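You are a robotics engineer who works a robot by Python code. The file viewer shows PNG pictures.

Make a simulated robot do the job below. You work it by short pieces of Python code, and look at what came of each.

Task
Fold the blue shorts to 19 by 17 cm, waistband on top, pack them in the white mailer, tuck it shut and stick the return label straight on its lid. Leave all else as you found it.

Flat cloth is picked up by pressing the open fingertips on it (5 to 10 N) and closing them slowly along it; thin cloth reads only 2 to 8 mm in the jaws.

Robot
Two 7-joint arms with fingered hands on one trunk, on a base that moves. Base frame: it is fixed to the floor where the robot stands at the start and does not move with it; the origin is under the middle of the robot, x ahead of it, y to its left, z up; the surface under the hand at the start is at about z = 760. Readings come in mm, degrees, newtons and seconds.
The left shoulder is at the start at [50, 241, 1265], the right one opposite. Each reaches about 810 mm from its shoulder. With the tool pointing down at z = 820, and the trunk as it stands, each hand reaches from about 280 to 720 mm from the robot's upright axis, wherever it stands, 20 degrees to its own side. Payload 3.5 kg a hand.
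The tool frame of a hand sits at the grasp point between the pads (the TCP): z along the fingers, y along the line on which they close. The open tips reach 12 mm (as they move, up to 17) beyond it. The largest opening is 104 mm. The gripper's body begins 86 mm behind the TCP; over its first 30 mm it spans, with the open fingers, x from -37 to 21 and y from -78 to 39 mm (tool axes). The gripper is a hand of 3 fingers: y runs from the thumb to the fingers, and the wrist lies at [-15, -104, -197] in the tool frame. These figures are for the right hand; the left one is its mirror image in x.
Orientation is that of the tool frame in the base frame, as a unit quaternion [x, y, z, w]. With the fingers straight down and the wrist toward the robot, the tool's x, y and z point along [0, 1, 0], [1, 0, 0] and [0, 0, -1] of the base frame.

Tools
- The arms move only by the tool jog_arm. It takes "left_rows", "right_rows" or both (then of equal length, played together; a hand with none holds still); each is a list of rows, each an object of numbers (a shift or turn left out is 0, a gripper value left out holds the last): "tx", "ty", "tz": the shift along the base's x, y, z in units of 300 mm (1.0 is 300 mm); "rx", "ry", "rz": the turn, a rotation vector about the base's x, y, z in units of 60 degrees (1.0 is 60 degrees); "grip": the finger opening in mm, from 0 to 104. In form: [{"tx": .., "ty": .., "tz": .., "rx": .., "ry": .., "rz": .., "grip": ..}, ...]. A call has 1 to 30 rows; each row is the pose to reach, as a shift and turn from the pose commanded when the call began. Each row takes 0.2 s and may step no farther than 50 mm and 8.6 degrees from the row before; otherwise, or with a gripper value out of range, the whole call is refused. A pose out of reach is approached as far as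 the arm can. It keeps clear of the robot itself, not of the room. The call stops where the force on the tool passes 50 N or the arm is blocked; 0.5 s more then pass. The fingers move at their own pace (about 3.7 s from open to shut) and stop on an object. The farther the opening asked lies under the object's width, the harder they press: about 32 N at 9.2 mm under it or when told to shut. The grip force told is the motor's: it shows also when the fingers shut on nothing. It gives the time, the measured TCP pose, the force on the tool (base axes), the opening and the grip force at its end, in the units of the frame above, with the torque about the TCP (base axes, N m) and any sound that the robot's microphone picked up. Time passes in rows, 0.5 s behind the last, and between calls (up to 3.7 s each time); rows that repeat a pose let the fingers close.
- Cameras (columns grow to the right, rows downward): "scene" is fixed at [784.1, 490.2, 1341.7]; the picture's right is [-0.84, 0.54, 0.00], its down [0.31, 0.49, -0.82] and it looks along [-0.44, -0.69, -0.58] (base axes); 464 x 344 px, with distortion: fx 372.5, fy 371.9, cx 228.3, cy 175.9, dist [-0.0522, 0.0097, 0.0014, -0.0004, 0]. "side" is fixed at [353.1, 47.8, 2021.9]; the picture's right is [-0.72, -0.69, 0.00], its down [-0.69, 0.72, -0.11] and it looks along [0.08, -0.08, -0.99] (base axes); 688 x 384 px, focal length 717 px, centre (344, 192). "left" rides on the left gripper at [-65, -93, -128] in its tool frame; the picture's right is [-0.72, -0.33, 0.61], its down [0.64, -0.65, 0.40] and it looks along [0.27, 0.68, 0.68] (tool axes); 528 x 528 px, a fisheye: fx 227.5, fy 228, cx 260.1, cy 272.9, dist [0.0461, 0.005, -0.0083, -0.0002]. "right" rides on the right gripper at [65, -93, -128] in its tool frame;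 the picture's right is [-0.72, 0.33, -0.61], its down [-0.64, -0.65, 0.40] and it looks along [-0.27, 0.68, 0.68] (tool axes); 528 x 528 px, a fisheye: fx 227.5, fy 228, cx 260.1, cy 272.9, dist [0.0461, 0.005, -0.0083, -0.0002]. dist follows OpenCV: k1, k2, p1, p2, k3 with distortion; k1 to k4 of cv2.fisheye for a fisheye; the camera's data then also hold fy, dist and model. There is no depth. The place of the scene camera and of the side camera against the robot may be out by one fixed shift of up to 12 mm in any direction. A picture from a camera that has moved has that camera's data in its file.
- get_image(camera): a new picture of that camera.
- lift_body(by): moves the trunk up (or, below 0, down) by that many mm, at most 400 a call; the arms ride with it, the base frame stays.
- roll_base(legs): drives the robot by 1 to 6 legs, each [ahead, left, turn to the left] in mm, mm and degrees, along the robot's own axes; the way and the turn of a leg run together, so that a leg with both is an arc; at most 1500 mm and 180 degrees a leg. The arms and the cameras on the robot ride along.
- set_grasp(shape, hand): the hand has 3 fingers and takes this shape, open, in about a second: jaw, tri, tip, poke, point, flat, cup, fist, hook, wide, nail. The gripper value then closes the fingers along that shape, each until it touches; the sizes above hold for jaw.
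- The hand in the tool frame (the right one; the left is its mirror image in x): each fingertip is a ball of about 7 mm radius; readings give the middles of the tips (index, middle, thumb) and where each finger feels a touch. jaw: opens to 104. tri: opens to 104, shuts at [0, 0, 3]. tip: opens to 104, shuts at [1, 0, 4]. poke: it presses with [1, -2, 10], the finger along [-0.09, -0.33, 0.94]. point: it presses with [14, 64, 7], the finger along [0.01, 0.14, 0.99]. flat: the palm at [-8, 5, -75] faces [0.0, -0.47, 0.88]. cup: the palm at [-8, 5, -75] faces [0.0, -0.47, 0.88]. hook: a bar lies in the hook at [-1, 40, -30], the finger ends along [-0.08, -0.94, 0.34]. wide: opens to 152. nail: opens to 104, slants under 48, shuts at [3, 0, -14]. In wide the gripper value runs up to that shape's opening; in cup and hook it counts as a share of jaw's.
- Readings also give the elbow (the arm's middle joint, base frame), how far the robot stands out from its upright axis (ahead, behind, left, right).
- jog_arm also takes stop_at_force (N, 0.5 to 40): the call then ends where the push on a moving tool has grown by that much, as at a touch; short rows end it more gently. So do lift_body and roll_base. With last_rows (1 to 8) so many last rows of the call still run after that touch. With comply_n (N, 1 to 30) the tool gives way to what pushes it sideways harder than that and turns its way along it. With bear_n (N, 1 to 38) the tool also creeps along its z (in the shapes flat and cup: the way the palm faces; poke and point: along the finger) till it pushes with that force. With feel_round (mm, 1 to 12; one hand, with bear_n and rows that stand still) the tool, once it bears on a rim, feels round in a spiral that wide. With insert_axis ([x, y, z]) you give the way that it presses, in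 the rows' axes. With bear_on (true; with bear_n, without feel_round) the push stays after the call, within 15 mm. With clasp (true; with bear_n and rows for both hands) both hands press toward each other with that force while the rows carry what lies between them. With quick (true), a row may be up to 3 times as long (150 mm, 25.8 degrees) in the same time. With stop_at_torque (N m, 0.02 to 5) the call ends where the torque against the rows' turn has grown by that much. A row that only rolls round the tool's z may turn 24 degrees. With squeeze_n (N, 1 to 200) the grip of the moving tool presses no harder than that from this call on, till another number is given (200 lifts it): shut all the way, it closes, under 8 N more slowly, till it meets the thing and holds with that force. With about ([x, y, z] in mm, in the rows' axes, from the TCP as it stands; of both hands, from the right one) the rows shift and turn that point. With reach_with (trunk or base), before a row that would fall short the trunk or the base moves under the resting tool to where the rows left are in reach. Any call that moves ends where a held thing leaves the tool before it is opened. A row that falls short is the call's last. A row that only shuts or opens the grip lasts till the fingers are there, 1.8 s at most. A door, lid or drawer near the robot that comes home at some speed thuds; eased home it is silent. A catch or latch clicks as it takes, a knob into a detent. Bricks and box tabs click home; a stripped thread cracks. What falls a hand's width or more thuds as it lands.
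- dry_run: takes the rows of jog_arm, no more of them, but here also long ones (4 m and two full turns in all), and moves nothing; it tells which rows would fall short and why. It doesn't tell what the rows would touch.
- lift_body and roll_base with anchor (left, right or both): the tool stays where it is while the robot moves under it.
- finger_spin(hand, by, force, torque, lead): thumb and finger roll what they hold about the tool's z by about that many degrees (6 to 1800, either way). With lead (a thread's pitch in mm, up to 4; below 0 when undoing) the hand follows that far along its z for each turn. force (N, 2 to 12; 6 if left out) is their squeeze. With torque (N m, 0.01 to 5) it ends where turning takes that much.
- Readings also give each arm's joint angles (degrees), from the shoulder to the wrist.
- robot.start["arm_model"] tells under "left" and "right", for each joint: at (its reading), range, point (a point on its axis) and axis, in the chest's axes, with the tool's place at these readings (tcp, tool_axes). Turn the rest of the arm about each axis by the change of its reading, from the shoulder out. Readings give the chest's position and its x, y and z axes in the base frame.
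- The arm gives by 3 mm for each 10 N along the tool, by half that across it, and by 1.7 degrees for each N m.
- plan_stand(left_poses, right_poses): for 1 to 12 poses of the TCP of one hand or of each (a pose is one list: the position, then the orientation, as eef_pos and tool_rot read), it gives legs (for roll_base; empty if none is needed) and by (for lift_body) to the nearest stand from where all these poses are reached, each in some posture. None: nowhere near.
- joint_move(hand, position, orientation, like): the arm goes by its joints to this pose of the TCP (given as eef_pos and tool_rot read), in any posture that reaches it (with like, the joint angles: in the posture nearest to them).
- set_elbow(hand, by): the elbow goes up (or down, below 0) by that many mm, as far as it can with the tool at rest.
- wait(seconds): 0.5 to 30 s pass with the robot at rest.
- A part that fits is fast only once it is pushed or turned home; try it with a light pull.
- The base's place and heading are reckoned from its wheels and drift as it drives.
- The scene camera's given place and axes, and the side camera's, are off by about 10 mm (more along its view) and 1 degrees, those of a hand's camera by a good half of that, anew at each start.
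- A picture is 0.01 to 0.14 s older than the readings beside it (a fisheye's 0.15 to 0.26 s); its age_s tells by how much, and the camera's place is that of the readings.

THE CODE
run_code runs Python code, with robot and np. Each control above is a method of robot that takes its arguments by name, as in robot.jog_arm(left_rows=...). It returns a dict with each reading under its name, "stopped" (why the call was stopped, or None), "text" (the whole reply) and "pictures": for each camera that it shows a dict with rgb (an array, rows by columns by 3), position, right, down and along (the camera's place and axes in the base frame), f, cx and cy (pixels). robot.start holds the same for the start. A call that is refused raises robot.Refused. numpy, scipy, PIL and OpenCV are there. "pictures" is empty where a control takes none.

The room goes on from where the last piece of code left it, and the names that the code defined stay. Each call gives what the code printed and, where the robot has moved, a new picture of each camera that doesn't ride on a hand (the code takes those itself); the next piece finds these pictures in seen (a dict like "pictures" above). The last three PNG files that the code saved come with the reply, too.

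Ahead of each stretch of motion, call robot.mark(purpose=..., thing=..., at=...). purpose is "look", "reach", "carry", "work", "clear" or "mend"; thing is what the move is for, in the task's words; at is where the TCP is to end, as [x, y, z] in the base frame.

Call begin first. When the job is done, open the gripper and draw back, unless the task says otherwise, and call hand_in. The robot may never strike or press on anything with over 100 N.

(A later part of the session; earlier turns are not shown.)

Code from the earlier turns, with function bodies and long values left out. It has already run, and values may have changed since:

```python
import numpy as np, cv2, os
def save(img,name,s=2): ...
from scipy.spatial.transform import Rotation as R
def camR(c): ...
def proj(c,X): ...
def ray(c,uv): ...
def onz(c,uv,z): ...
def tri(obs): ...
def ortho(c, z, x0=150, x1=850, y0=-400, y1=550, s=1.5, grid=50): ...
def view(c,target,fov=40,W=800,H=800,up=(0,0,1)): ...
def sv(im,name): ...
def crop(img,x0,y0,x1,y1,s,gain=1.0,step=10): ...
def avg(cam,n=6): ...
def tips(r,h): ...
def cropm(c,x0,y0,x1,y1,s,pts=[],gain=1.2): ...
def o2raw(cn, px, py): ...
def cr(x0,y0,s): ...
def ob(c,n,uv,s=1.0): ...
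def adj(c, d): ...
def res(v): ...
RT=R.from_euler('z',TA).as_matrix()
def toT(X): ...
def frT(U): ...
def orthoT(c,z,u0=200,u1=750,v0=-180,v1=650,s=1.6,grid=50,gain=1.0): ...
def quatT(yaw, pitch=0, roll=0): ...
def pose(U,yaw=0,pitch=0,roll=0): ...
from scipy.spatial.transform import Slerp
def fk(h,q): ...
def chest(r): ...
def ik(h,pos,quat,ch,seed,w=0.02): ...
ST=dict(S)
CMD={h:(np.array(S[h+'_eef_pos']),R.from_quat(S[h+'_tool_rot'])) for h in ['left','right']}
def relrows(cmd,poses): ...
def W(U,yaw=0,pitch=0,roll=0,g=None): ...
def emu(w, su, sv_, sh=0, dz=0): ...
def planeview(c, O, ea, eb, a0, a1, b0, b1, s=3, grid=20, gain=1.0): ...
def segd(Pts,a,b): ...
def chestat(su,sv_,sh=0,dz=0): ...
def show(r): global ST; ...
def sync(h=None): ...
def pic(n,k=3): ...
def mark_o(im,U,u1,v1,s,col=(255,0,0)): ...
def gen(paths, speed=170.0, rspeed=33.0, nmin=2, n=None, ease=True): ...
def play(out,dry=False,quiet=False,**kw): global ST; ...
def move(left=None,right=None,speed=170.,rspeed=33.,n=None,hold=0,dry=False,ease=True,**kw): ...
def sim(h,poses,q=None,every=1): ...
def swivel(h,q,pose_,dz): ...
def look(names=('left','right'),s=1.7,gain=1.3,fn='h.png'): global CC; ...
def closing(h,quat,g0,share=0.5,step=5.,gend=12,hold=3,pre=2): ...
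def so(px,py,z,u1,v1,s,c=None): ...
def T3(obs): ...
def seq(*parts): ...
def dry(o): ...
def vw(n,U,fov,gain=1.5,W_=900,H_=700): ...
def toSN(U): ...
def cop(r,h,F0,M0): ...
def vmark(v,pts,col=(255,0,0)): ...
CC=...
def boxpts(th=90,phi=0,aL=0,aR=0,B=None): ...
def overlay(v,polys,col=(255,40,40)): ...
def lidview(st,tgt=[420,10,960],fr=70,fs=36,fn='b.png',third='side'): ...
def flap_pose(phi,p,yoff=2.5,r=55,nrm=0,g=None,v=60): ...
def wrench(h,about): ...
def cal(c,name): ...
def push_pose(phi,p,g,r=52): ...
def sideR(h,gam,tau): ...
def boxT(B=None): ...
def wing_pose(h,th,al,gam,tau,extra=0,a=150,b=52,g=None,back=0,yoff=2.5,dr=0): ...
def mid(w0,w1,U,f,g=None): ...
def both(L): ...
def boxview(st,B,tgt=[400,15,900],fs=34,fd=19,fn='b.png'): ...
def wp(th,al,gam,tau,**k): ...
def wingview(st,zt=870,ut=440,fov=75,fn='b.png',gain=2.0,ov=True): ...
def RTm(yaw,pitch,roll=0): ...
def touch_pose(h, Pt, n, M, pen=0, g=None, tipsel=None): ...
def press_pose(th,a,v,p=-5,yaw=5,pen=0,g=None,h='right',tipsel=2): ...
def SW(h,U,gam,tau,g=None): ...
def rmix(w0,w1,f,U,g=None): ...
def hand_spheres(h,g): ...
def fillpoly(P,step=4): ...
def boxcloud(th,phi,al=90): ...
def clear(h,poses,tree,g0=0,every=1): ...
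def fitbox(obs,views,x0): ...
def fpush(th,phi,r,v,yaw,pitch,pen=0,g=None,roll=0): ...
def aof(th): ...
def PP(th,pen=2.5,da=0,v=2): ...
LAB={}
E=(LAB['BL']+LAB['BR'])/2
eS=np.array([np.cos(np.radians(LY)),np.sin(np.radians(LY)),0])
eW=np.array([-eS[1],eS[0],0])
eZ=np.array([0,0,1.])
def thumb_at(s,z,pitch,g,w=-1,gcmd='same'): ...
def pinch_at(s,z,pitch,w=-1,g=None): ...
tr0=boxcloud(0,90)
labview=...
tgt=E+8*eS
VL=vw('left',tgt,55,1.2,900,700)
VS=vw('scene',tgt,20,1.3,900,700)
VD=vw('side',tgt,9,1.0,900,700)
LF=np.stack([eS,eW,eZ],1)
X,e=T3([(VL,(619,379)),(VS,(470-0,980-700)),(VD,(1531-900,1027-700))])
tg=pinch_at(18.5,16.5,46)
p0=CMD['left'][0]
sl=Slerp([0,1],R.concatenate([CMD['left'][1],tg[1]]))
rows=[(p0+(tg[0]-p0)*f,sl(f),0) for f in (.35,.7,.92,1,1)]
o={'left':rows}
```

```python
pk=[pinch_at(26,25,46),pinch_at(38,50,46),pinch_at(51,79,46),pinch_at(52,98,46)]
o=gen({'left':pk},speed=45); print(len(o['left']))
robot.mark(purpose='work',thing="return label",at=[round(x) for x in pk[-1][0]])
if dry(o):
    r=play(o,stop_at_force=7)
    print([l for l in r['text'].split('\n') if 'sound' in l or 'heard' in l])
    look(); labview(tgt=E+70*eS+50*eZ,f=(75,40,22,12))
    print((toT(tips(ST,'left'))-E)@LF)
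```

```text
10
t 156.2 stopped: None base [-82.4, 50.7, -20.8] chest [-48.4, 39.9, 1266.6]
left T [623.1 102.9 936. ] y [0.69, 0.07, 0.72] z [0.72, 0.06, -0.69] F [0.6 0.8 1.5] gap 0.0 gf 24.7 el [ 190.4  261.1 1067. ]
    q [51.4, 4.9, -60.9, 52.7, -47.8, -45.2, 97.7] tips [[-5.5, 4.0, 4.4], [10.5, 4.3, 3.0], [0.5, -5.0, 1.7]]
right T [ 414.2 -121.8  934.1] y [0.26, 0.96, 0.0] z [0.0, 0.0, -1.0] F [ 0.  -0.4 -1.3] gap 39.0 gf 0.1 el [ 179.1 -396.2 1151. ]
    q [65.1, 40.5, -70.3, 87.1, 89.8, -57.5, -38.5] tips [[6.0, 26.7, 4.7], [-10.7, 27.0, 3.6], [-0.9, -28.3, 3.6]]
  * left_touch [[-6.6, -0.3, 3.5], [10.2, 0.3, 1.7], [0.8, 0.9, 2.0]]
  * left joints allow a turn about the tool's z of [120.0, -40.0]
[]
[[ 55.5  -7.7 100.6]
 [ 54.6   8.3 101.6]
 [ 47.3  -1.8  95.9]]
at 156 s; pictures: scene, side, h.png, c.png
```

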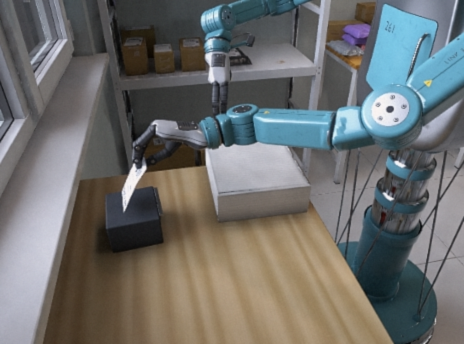

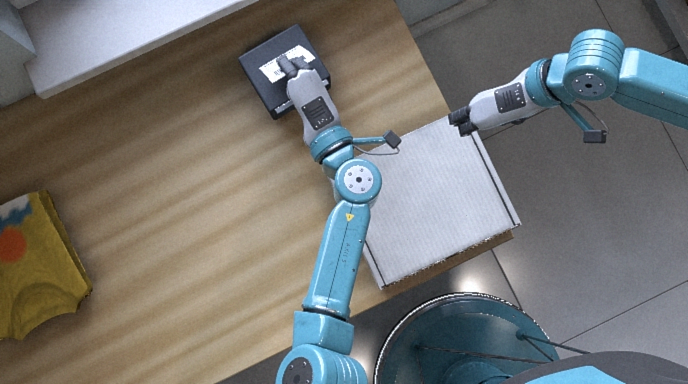

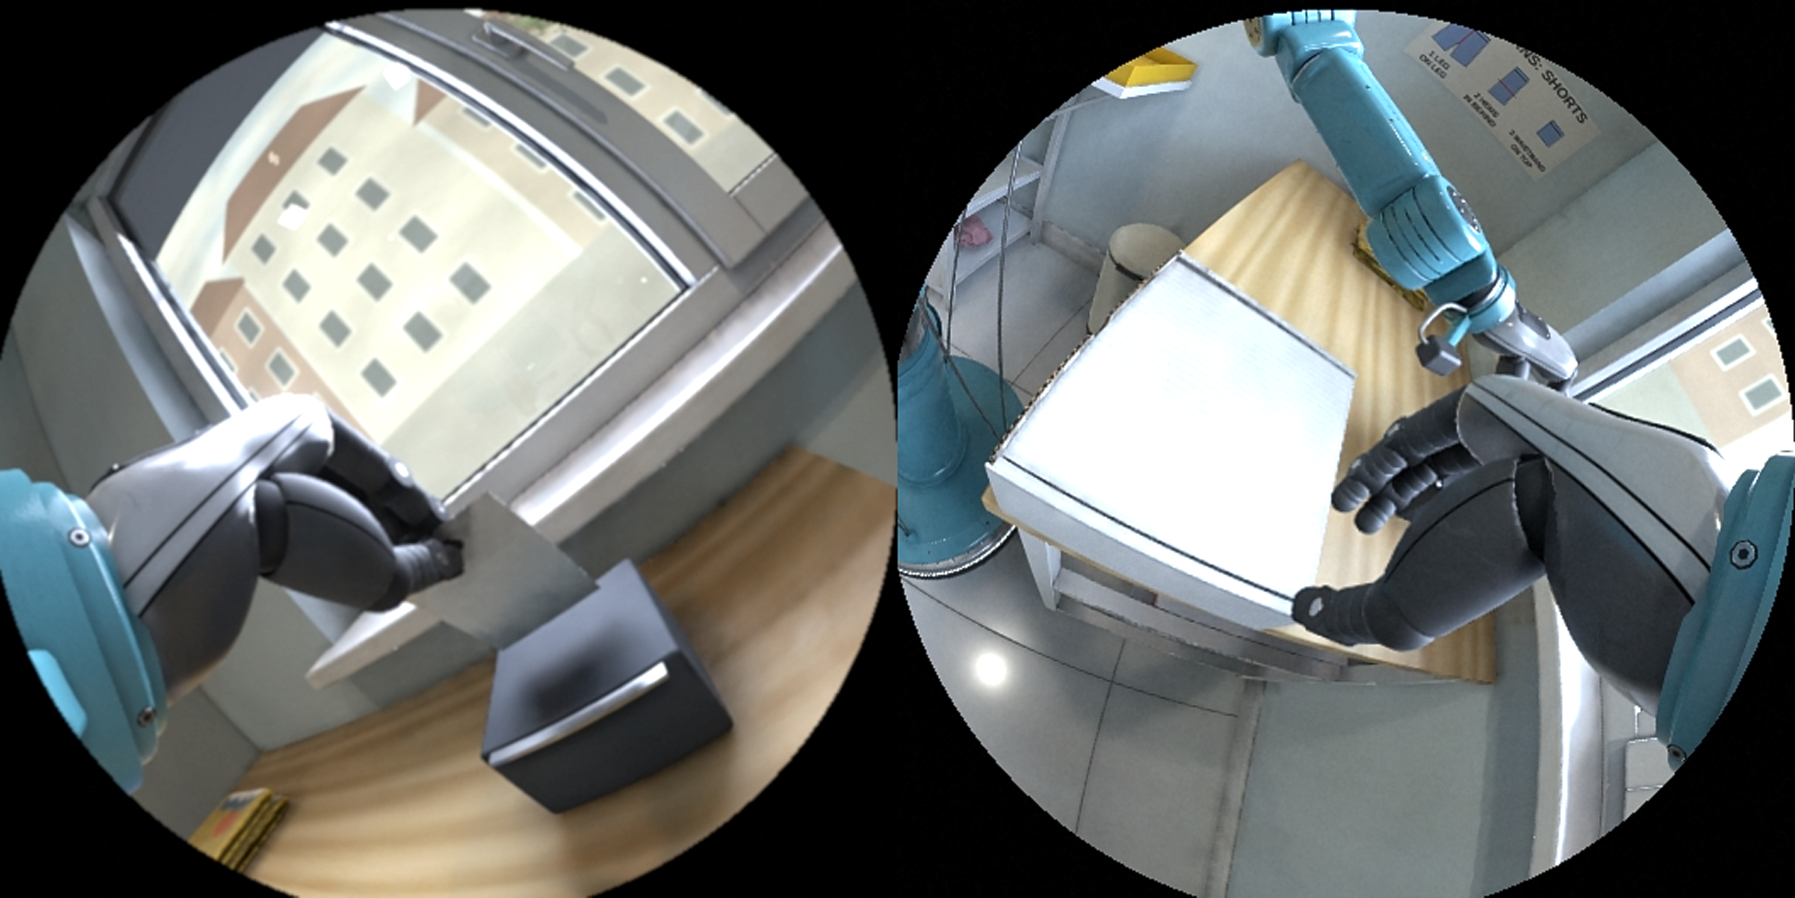

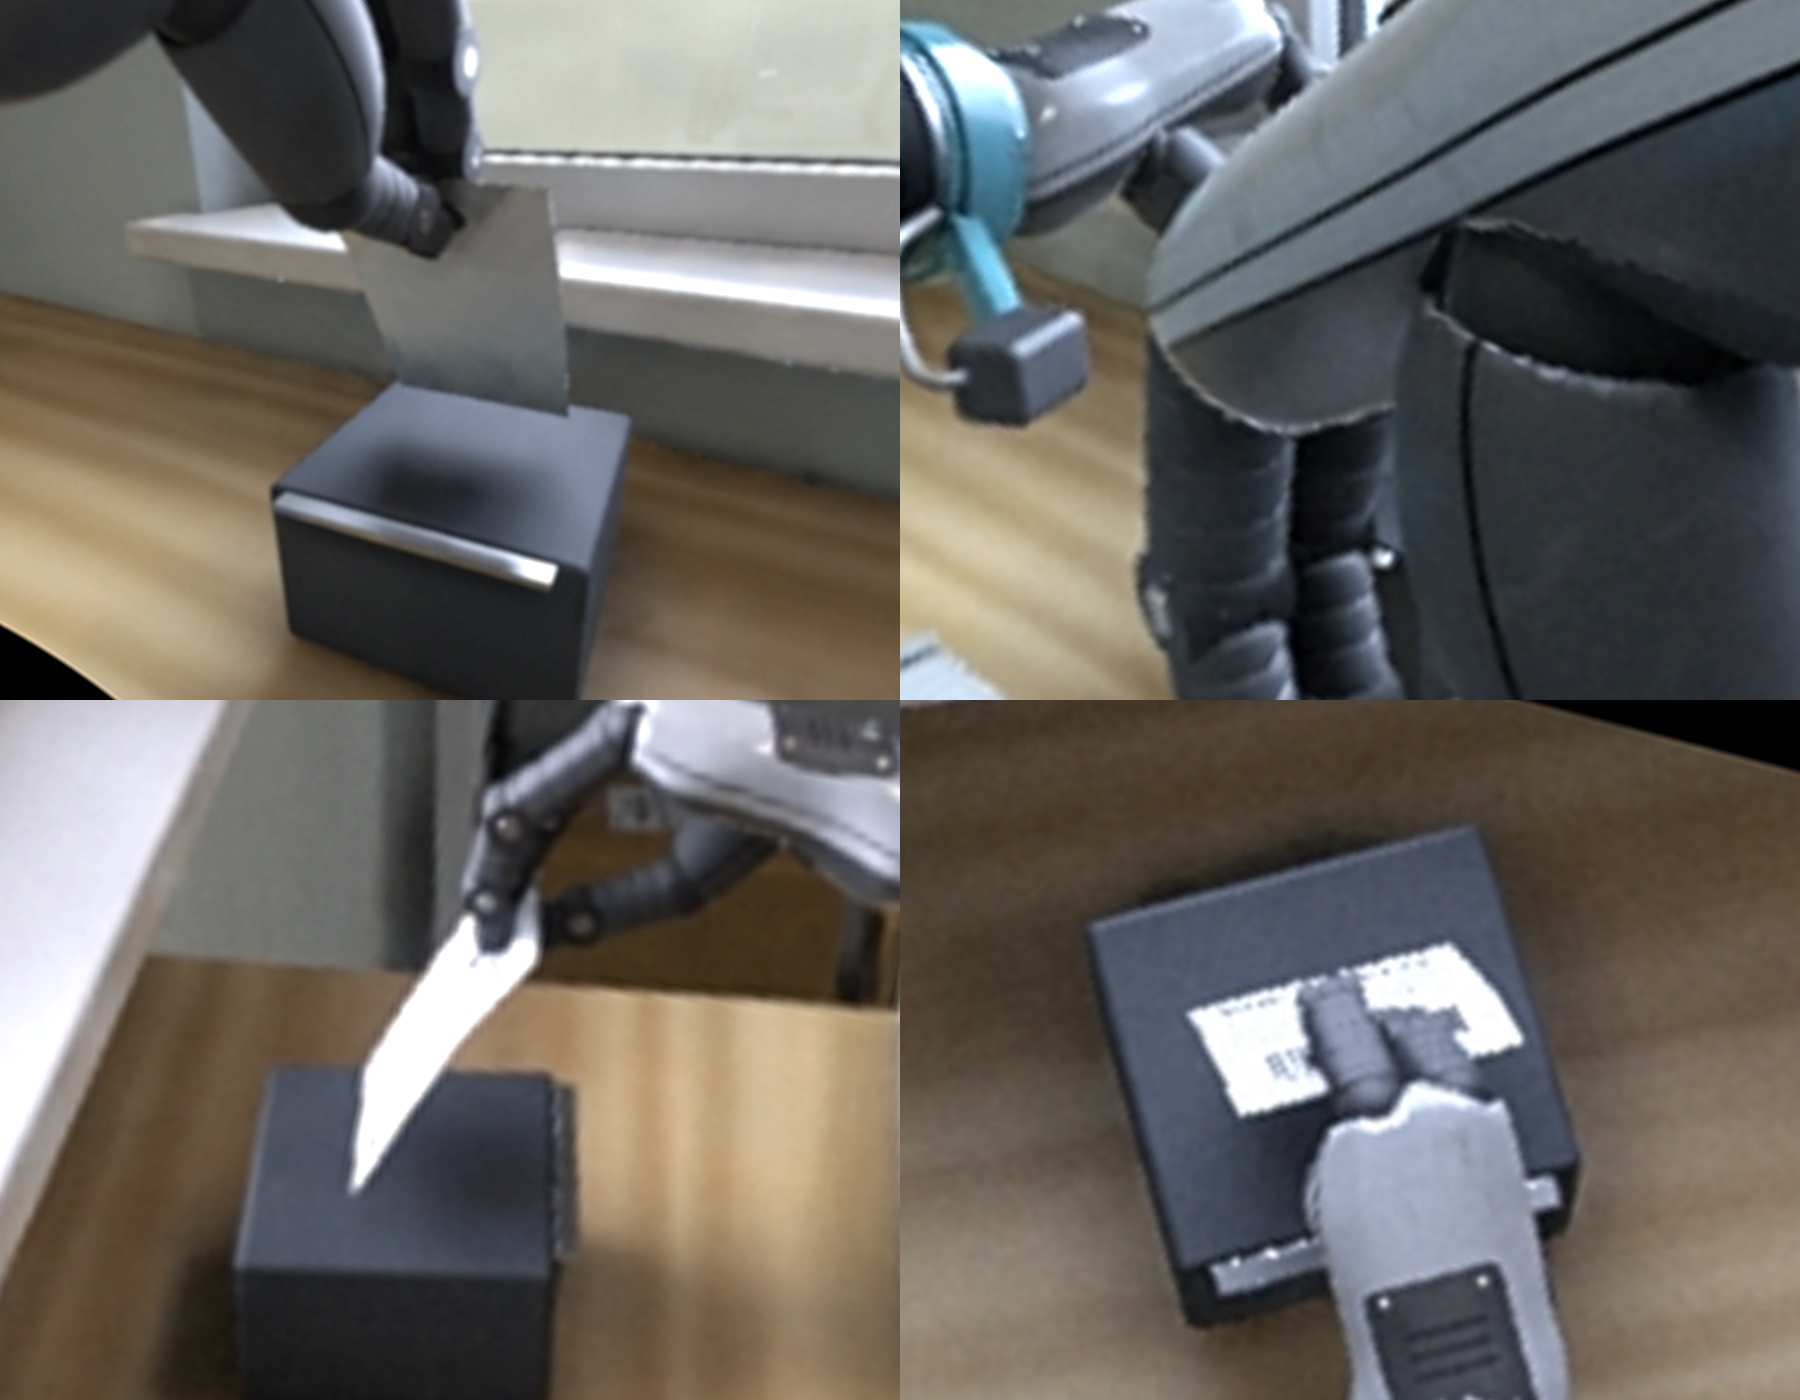

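```python
tgt=E+70*eS+50*eZ
VL=vw('left',tgt,75,1.2,900,700); VS=vw('scene',tgt,22,1.3,900,700); VD=vw('side',tgt,12,1.0,900,700)
obs={'TR':[(VL,(568,417)),(VS,(365,372)),(VD,(548,243))],'TL':[(VS,(354,493)),(VD,(287,311))],'BR':[(VL,(549,188)),(VD,(621,346))],'BL':[(VS,(541,252)),(VD,(341,417))]}
LH={}
Pl=toT(ST['left_eef_pos']); Ml=RT.T@R.from_quat(ST['left_tool_rot']).as_matrix()
for k,ob in obs.items():
    X,e=T3(ob); LH[k]=(X-Pl)@Ml; print(k,(X-E)@LF,e,'tool',LH[k],'pred left',proj(VL,frT(X)[None]))
sv(np.hstack([vw('left',tgt+[0,0,15],50,1.8,900,900)['rgb'],vw('scene',tgt+[0,0,10],12,1.0,900,900)['rgb']]),'c.png')
```

```text
TR [103.5 -37.9  13.4] [0.7, 1.0, 0.5] tool [-35.2 -25.6  99.6] pred left [[567.6 418.6]]
TL [102.1  38.8  17. ] [0.8, 0.8] tool [ 41.5 -23.4  95.8] pred left [[397.1 381.7]]
BR [ 41.9 -38.5 110.5] [0.3, 0.3] tool [-36.3   1.5 -12.2] pred left [[547.8 188.2]]
BL [ 40.5  37.2 115.5] [0.8, 0.8] tool [ 39.3   4.6 -16.9] pred left [[295.4 160.2]]
at 156 s; pictures: c.png
```

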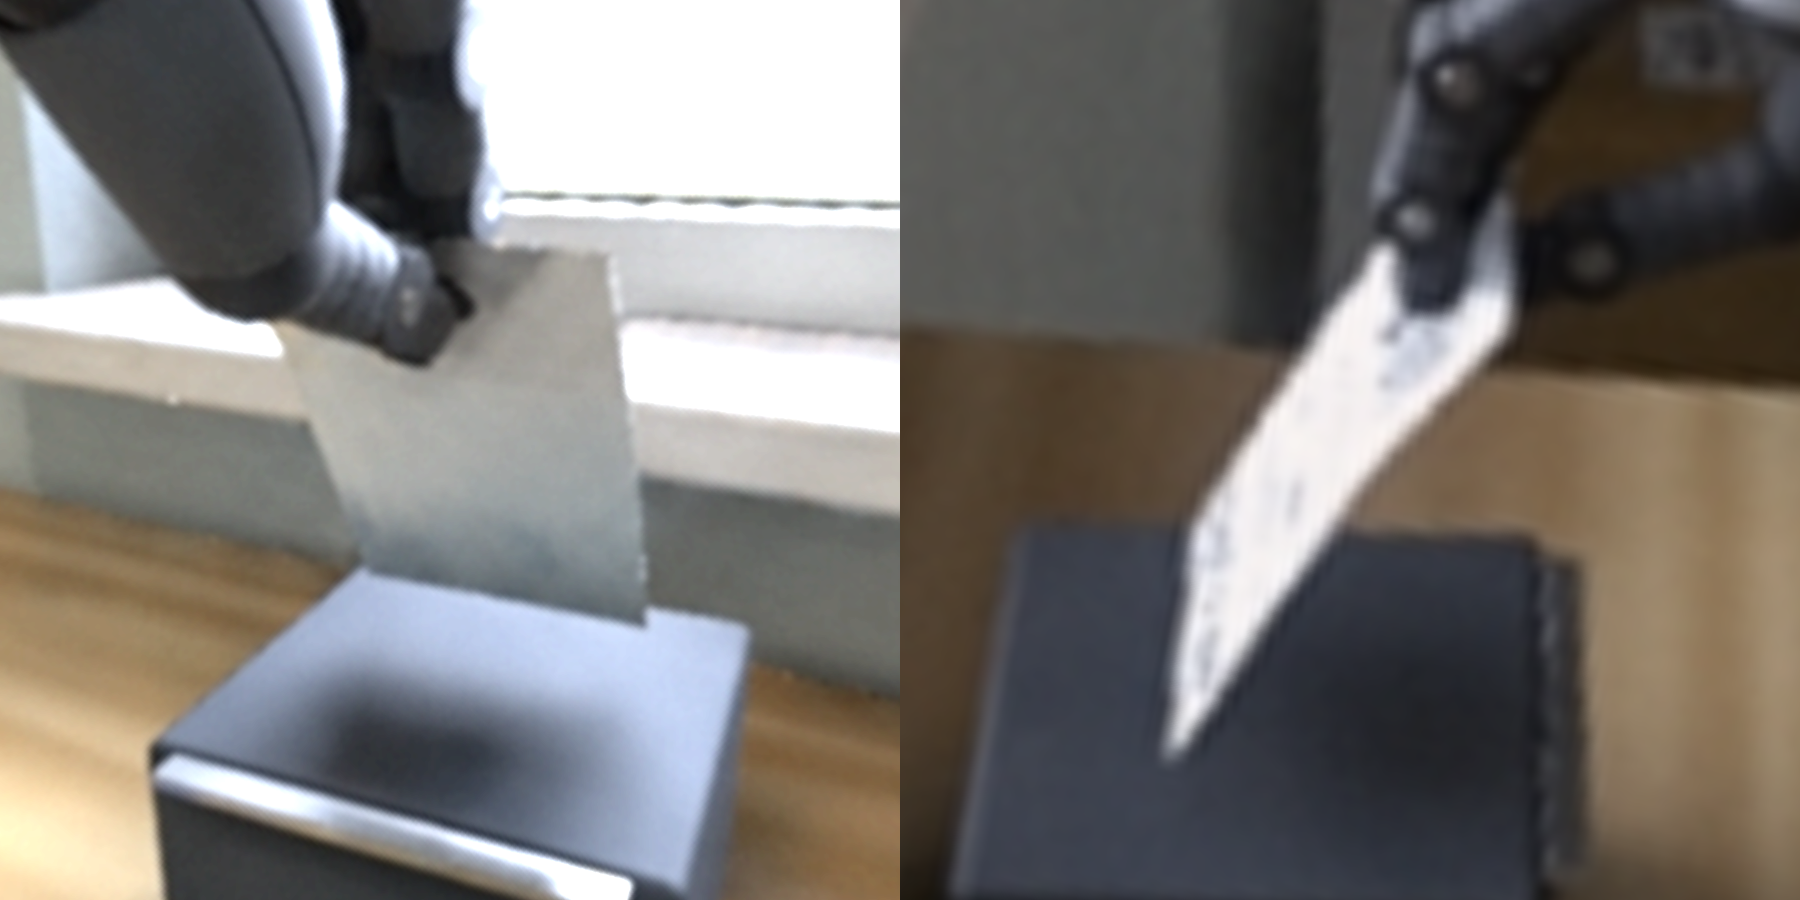

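```python
VL2=vw('left',tgt+[0,0,15],50,1.8,900,900)
X,e=T3([(VL2,(366,570)),(VS,(354,493)),(VD,(287,311))]); print('TL',(X-E)@LF,e,(X-Pl)@Ml)
X2,e=T3([(VL2,(648,627)),(VS,(365,372)),(VD,(548,243))]); print('TR',(X2-E)@LF,e,(X2-Pl)@Ml)
for PT_ in (60,55):
    hov=W([352,-2.4,930],-1.8,PT_); lay=W([326,-1.6,856],-1.8,PT_)
    Lw=[W([560,85,955],4,48),W([430,25,950],0,PT_-4),hov,lay,W([290,0,860],-1.8,PT_)]
    Rw=[W([416,-125,935],78,0),W([418,-125,935],82,0),W([420,-110,930],88,0),W([410,-40,890],88,0),W([404,-2,851],88,0)]
    o=gen({'left':Lw,'right':Rw},speed=130); print(PT_,len(o['left']),dry(o)); sim('left',o['left'],every=3); sim('right',o['right'],every=6); clear('left',o['left'][-4:],tr0)
```

```text
TL [102.3  38.4  16.6] [0.5, 0.9, 0.8] [ 41.1 -23.6  96.3]
TR [103.5 -38.1  13.4] [0.9, 1.1, 0.3] [-35.4 -25.5  99.6]
60 17 True
[607.5 100.1 942.3] [ 49.3   7.4 -61.   60.3 -46.2 -48.4  93.9] 0.0 el [ 182.4  274.1 1058.9] wr [ 392.1   97.5 1002.4] clear 85 2
[551.5  81.6 955. ] [ 42.7  11.7 -62.5  78.  -47.2 -57.6  88.7] 0.0 el [ 156.   296.5 1036.1] wr [ 334.1   82.5 1007.4] clear 143 3
[472.2  43.7 952.6] [ 34.5  12.4 -68.1  89.5 -58.4 -66.1  90. ] 0.0 el [ 118.9  299.3 1009.4] wr [251.3  53.8 986.3] clear 226 6
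[373.    4.4 939.9] [ 25.5  11.1 -77.3  94.9 -73.5 -75.1  92.7] 0.0 el [ 73.2 291.1 985.3] wr [150.6  24.  953.4] clear 326 104
[334.3  -2.5 868.7] [ 21.2   8.  -83.1  80.1 -82.6 -78.8 106.9] 0.0 el [ 49.5 274.  975.6] wr [111.8  19.6 876.9] clear 365 143
[302.9  -0.6 857.3] [ 18.1   8.4 -85.3  80.3 -85.3 -81.7 107.8] 0.0 el [ 32.8 276.3 971.1] wr [ 80.5  21.5 865.5] clear 397 174
[290.  -0. 860.] [ 16.9   9.  -86.   82.2 -86.1 -82.9 106.7] 0.0 el [ 26.4 279.6 969.8] wr [ 67.6  22.1 868.2] clear 409 187
[ 415.3 -121.6  935. ] [ 65.3  40.1 -70.1  86.1  90.8 -58.3 -40.3] 0.0 el [ 180.8 -394.1 1151. ] wr [ 404.1 -226.6 1132.3] clear 149 62
[ 417.1 -125.3  935. ] [ 65.7  38.8 -69.5  82.6  94.3 -61.4 -48. ] 0.0 el [ 184.9 -388.8 1151.1] wr [ 415.1 -230.8 1132.3] clear 146 60
[413.4 -61.4 904.3] [ 65.   28.  -72.1  74.9  92.9 -60.9 -53. ] 0.0 el [ 206.6 -338.5 1133.9] wr [ 424.8 -166.3 1101.6] clear 88 56
[404.  -2. 851.] [ 61.4  18.1 -75.2  66.5  88.7 -54.7 -52.9] 0.0 el [ 210.7 -288.  1108.5] wr [ 415.4 -106.9 1048.3] clear 62 62
0 [326.  -2. 856.] [('ttip', 0), ('t1', 3)] zmin 814
1 [315.  -1. 856.] [('ttip', 0), ('t1', 4)] zmin 815
2 [303.  -1. 857.] [('ttip', 1), ('t1', 5)] zmin 816
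3 [290.  -0. 860.] [('ttip', 4), ('t1', 7)] zmin 818
55 17 True
[607.5 100.1 942.3] [ 49.3   7.4 -61.   60.3 -46.2 -48.4  93.9] 0.0 el [ 182.4  274.1 1058.9] wr [ 392.1   97.5 1002.4] clear 85 2
[551.5  81.6 955. ] [ 42.8  11.7 -62.4  78.1 -46.7 -57.7  88.2] 0.0 el [ 156.2  296.6 1036.3] wr [ 334.4   82.5 1008.6] clear 143 3
[472.2  43.7 952.6] [ 34.9  12.6 -67.   91.5 -53.2 -66.4  85.9] 0.0 el [ 121.2  300.1 1011. ] wr [253.7  53.8 999.3] clear 223 6
[373.    4.4 939.9] [ 25.7  11.4 -75.9  98.6 -66.8 -75.   87.4] 0.0 el [ 74.9 292.5 986.2] wr [152.7  24.  972.8] clear 324 104
[334.3  -2.5 868.7] [ 21.2   9.1 -82.   85.2 -76.8 -77.1 101.7] 0.0 el [ 50.1 280.2 976.1] wr [113.4  19.5 896.3] clear 364 143
[302.9  -0.6 857.3] [ 18.1   9.7 -84.2  85.5 -79.8 -79.9 102.9] 0.0 el [ 33.2 283.  971.6] wr [ 82.   21.4 884.9] clear 395 174
[290.  -0. 860.] [ 16.9  10.3 -84.9  87.4 -80.6 -81.1 101.9] 0.0 el [ 26.7 286.  970.3] wr [ 69.1  22.  887.6] clear 408 187
[ 415.3 -121.6  935. ] [ 65.3  40.1 -70.1  86.1  90.8 -58.3 -40.3] 0.0 el [ 180.8 -394.1 1151. ] wr [ 404.1 -226.6 1132.3] clear 149 62
[ 417.1 -125.3  935. ] [ 65.7  38.8 -69.5  82.6  94.3 -61.4 -48. ] 0.0 el [ 184.9 -388.8 1151.1] wr [ 415.1 -230.8 1132.3] clear 146 60
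[413.4 -61.4 904.3] [ 65.   28.  -72.1  74.9  92.9 -60.9 -53. ] 0.0 el [ 206.6 -338.5 1133.9] wr [ 424.8 -166.3 1101.6] clear 88 56
[404.  -2. 851.] [ 61.4  18.1 -75.2  66.5  88.7 -54.7 -52.9] 0.0 el [ 210.7 -288.  1108.5] wr [ 415.4 -106.9 1048.3] clear 62 62
0 [326.  -2. 856.] [('ttip', 0), ('t1', 6)] zmin 830
1 [315.  -1. 856.] [('ttip', 0), ('t1', 6)] zmin 830
2 [303.  -1. 857.] [('ttip', 1), ('t1', 7)] zmin 832
3 [290.  -0. 860.] [('ttip', 4), ('t1', 10)] zmin 834
at 156 s; pictures: scene, side
```

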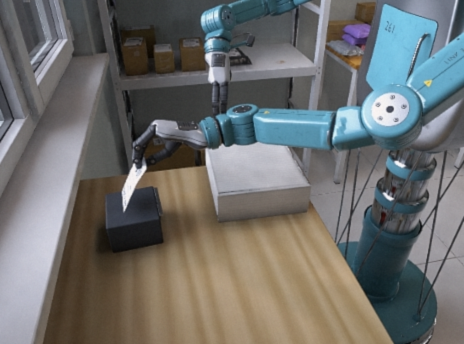

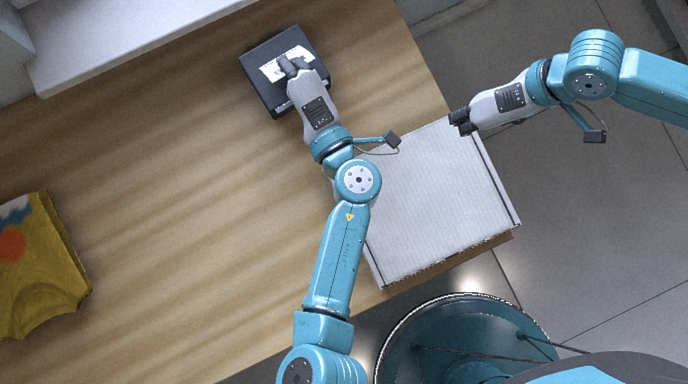

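```python
hov=W([352,-2.2,929],-1.8,60)
Lw=[W([570,88,955],4,49),W([440,28,950],0,56),hov]
o=gen({'left':Lw},speed=130); print(len(o['left']))
robot.mark(purpose='carry',thing="return label",at=[round(x) for x in hov[0]])
if dry(o):
    r=play(o)
    look(); labview(tgt=np.array([385,0,875.]),f=(80,55,22,14))
```

```text
12
t 159.2 stopped: None base [-82.3, 50.6, -20.8] chest [-48.5, 39.9, 1266.8]
left T [351.8  -3.6 930. ] y [0.5, -0.0, 0.87] z [0.87, -0.03, -0.5] F [1.5 0.6 1.9] gap 0.0 gf 25.0 el [ 63.  286.3 981. ]
    q [23.6, 10.3, -79.9, 92.9, -78.0, -77.1, 96.1] tips [[-5.5, 4.0, 4.4], [10.5, 4.3, 3.0], [0.5, -5.0, 1.7]]
right T [ 414.4 -121.8  933.9] y [0.26, 0.96, 0.0] z [0.0, 0.0, -1.0] F [-0.4  0.  -0.1] gap 39.0 gf 0.2 el [ 179.1 -396.2 1151. ]
    q [65.0, 40.5, -70.3, 87.0, 89.8, -57.5, -38.6] tips [[6.0, 26.7, 4.7], [-10.7, 27.0, 3.6], [-0.9, -28.3, 3.6]]
  * left_touch [[-6.6, 0.4, 2.6], [9.4, 0.8, 2.3], [-0.2, 0.1, 3.6]]
  * left joints allow a turn about the tool's z of [270.0, -40.0]
at 159 s; pictures: scene, side, h.png, c.png
```

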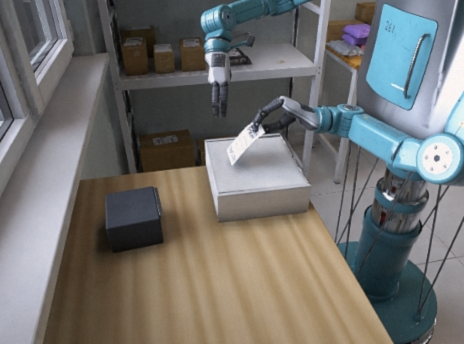

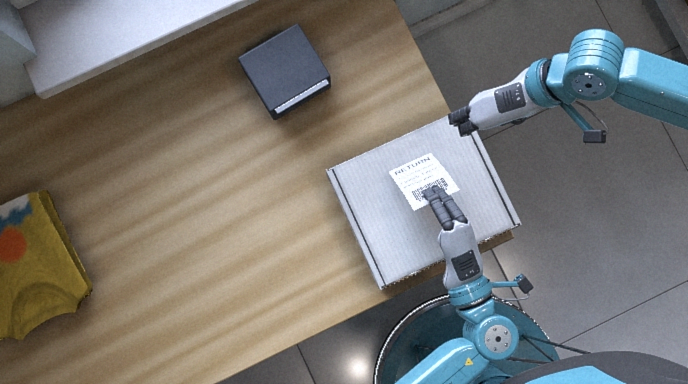

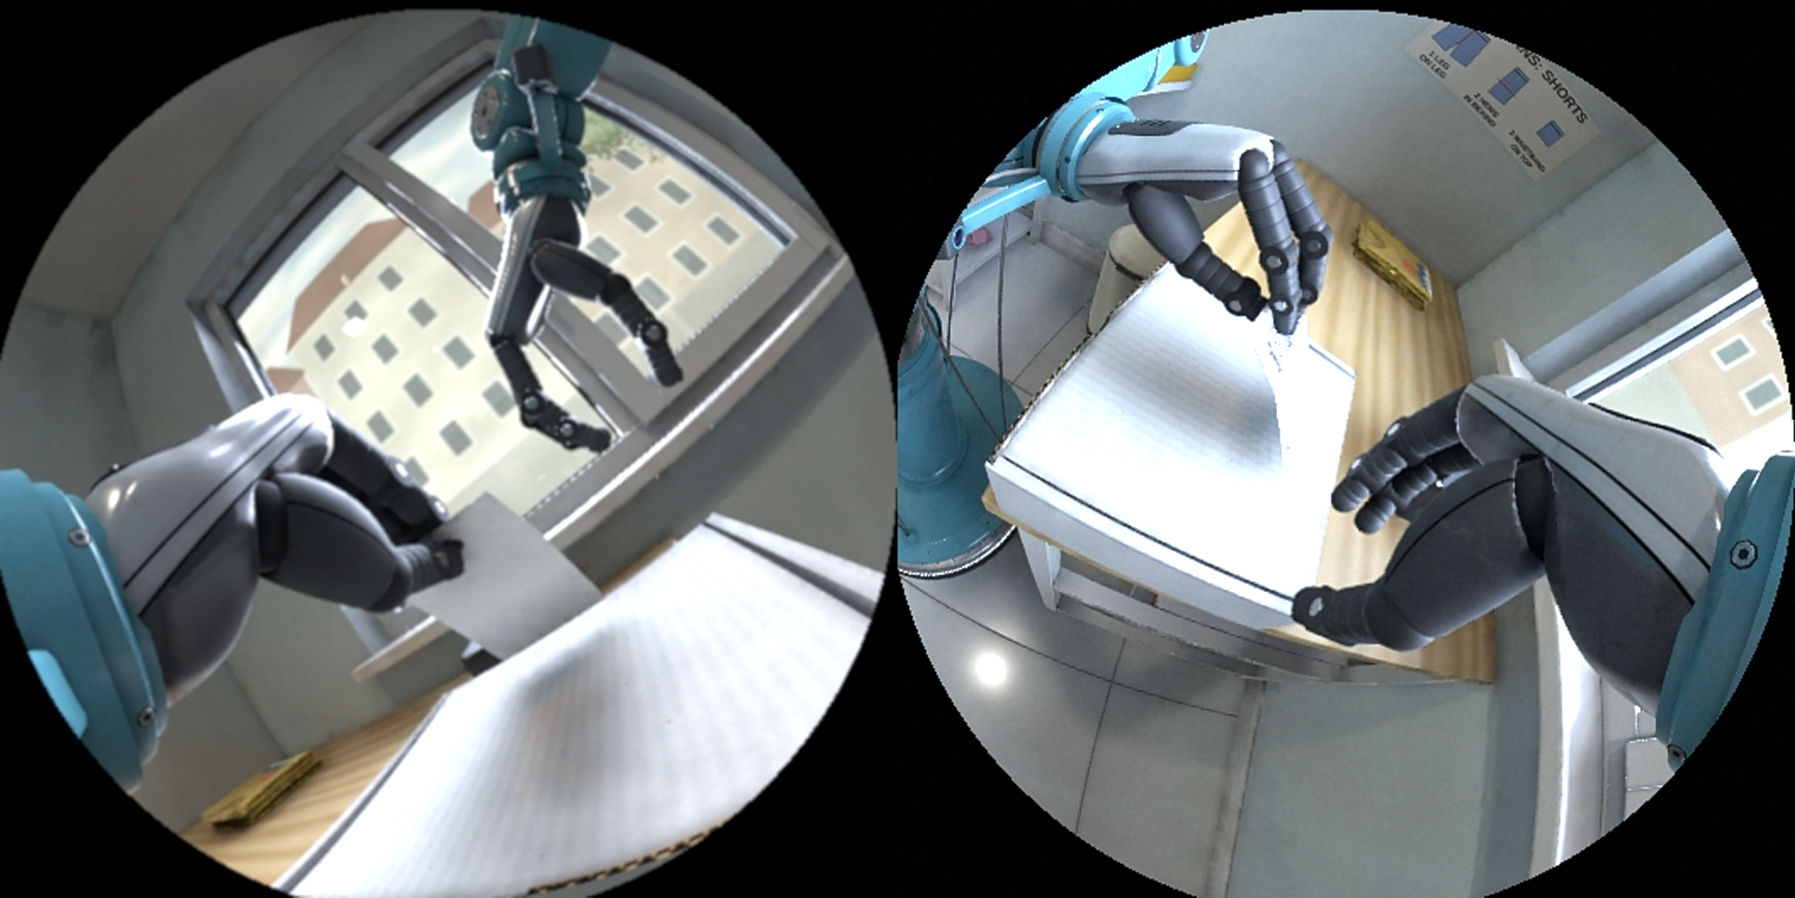

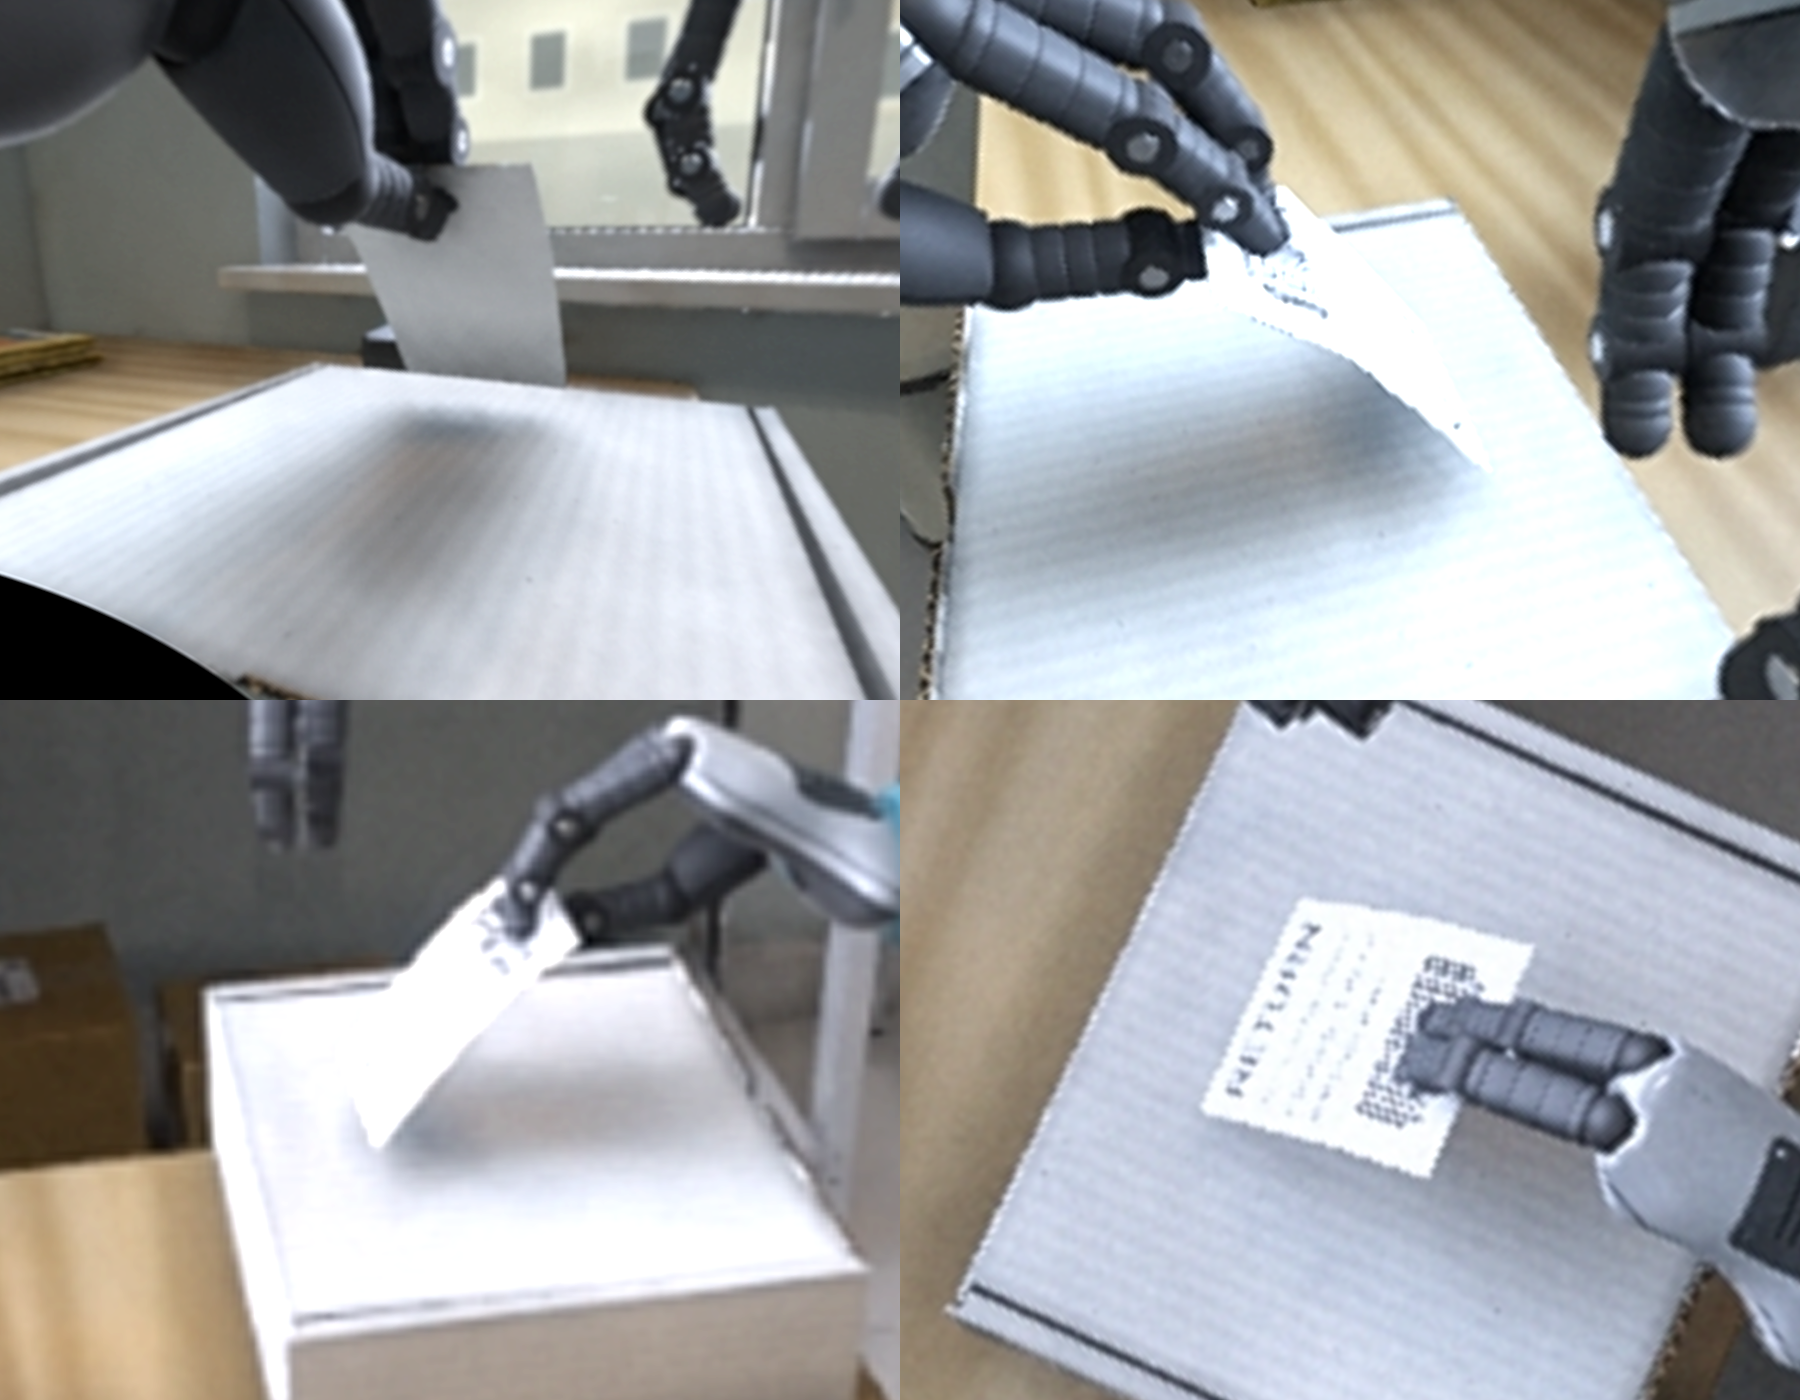

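```python
tgt=np.array([385,0,875.])
VL=vw('left',tgt,80,1.2,900,700); VR=vw('right',tgt,55,1.2,900,700); VS=vw('scene',tgt,22,1.3,900,700); VD=vw('side',tgt,14,1.0,900,700)
obs={'TR':[(VL,(566,386)),(VR,(588,474)),(VD,(403,198))],'TL':[(VL,(411,372)),(VS,(377,449)),(VD,(300,410))],'BR':[(VL,(530,166)),(VD,(634,245))],'BL':[(VS,(581,241)),(VD,(528,477))]}
Pl=toT(ST['left_eef_pos']); Ml=RT.T@R.from_quat(ST['left_tool_rot']).as_matrix(); LW={}
for k,ob in obs.items():
    X,e=T3(ob); LW[k]=X; print(k,X,e,'tool',(X-Pl)@Ml)
for a,b in (('TL','TR'),('BL','BR')):
    d=LW[a]-LW[b]; print('edge yaw',np.degrees(np.arctan2(-d[0],d[1])),'roll',np.degrees(np.arctan2(d[2],d[1])),np.linalg.norm(d))
d=LW['TL']+LW['TR']-LW['BL']-LW['BR']; print('axis yaw',np.degrees(np.arctan2(d[1],d[0])))
print('hand yaw',np.degrees(np.arctan2(-Ml[0,0],Ml[1,0])),'roll',np.degrees(np.arcsin(Ml[2,0])))
im=orthoT(CC['side'],841,230,500,-160,160,s=4,grid=1000); sv(im,'o.png')
```

```text
TR [417.7 -42.4 854.7] [1.1, 2.3, 1.8] tool [-35.8 -32.6  95.7]
TL [422.   33.5 855.1] [0.4, 0.6, 0.6] tool [ 40.1 -30.5  96.8]
BR [342.8 -40.  938. ] [1.2, 1.2] tool [-36.7   2.6 -10.6]
BL [344.3  35.5 937.8] [0.8, 0.8] tool [ 38.8   2.8 -11.7]
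edge yaw -3.250528331996858 roll 0.2766748530682162 75.95634645739786
edge yaw -1.137954692801102 roll -0.16734245639343445 75.46111775518993
axis yaw -1.6656895925042126
hand yaw -1.7642872925161577 roll -0.7092228428361287
at 159 s; pictures: o.png
```

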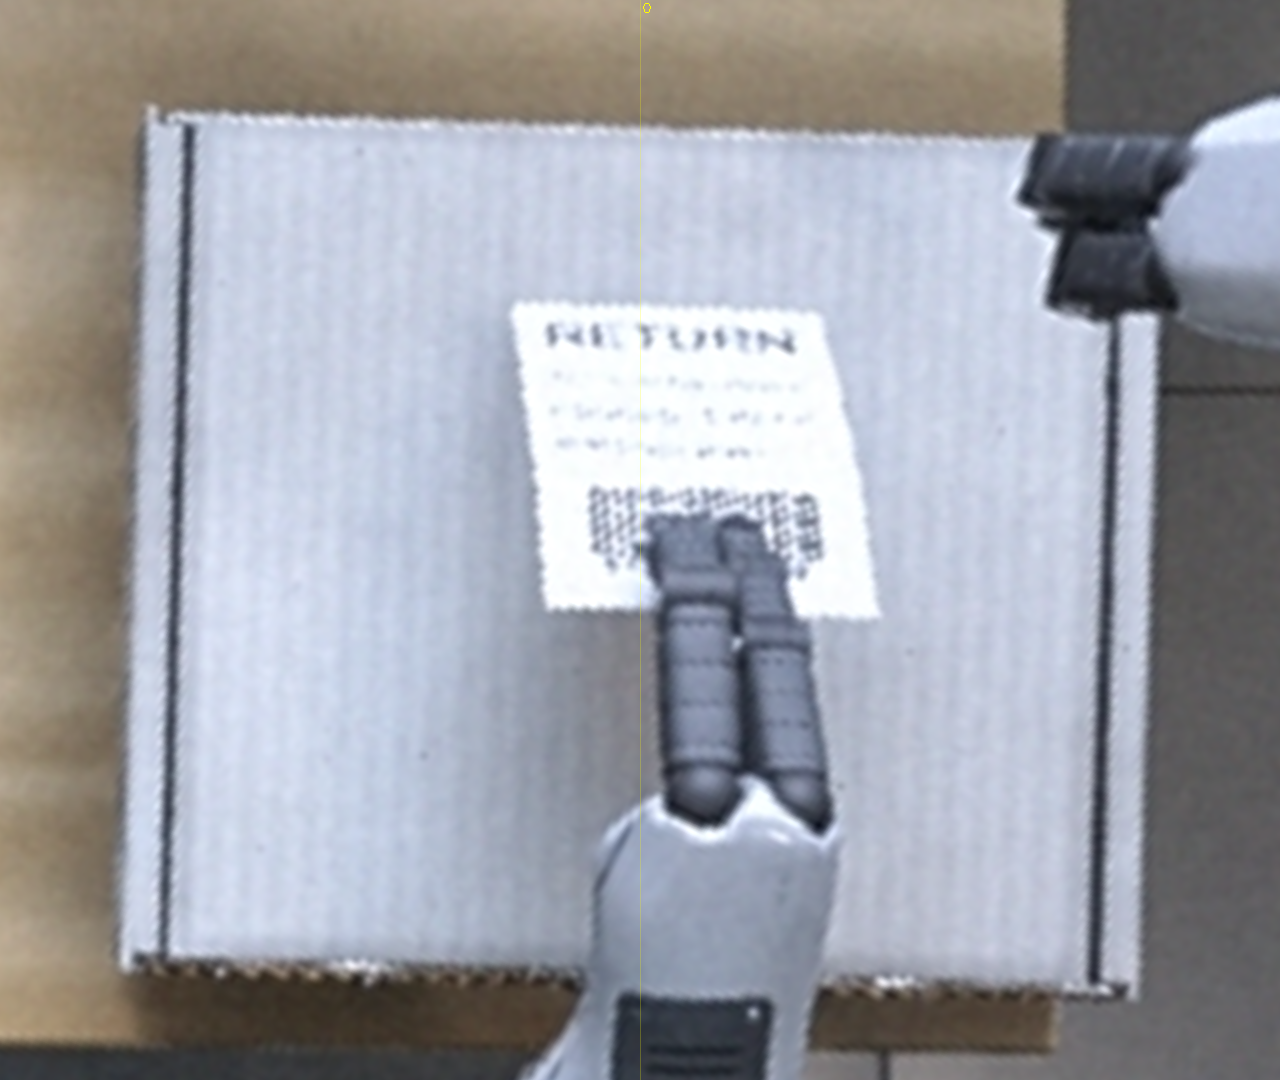

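```python
c0=toT(CMD['left'][0]); m0=toT(ST['left_eef_pos']); off=c0-m0; print(off)
def LV(u): return -1.3+(352-u)*np.tan(np.radians(1.6))+off[1]
YL=-1.5
Lw=[W([352,LV(352),916+off[2]],YL,60),W([340.5,LV(340),904+off[2]],YL,60),W([330,LV(330),890+off[2]],YL,60),W([323.5,LV(323),875+off[2]],YL,60),W([320,LV(320),860+off[2]],YL,60)]
RY=88.4
Rw=[W([416,-115,933],78,0),W([417,-95,928],82,0),W([415,-60,915],86,0),W([409,-20,892],RY,0),W([404,-1,868],RY,0)]
o=gen({'left':Lw,'right':Rw},speed=70); print(len(o['left']))
robot.mark(purpose='carry',thing="return label",at=[round(x) for x in Lw[-1][0]])
if dry(o):
    r=play(o)
    look(); labview(tgt=np.array([370,0,850.]),f=(70,60,20,12))
    sv(orthoT(CC['side'],840,230,500,-160,160,s=4,grid=1000),'o.png')
```

```text
[ 0.2  1.4 -1. ]
11
t 161.8 stopped: None base [-82.4, 50.7, -20.8] chest [-48.7, 39.9, 1267.1]
left T [320.   -0.3 859.9] y [0.49, -0.0, 0.87] z [0.87, -0.03, -0.49] F [0.4 1.1 1.9] gap 0.0 gf 25.1 el [ 38.9 273.9 973. ]
    q [19.1, 7.9, -83.3, 78.9, -85.1, -79.7, 109.2] tips [[-5.5, 4.0, 4.4], [10.5, 4.3, 3.0], [0.5, -5.0, 1.7]]
right T [402.8  -3.  867.1] y [0.03, 1.0, -0.01] z [-0.0, -0.01, -1.0] F [ 0.5 -0.5  0.1] gap 39.0 gf 0.0 el [ 213.6 -293.1 1116. ]
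    q [62.8, 19.0, -75.1, 69.1, 88.4, -56.3, -50.3] tips [[6.0, 26.7, 4.7], [-10.7, 27.0, 3.6], [-0.9, -28.3, 3.6]]
  * left_touch [[-6.1, -0.2, 2.2], [10.0, 0.6, 2.3], [0.7, 0.2, 3.2]]
  * left joints allow a turn about the tool's z of [270.0, -30.0]
  * right joints allow a turn about the tool's z of [180.0, -40.0]
at 162 s; pictures: scene, side, h.png, c.png, o.png
```

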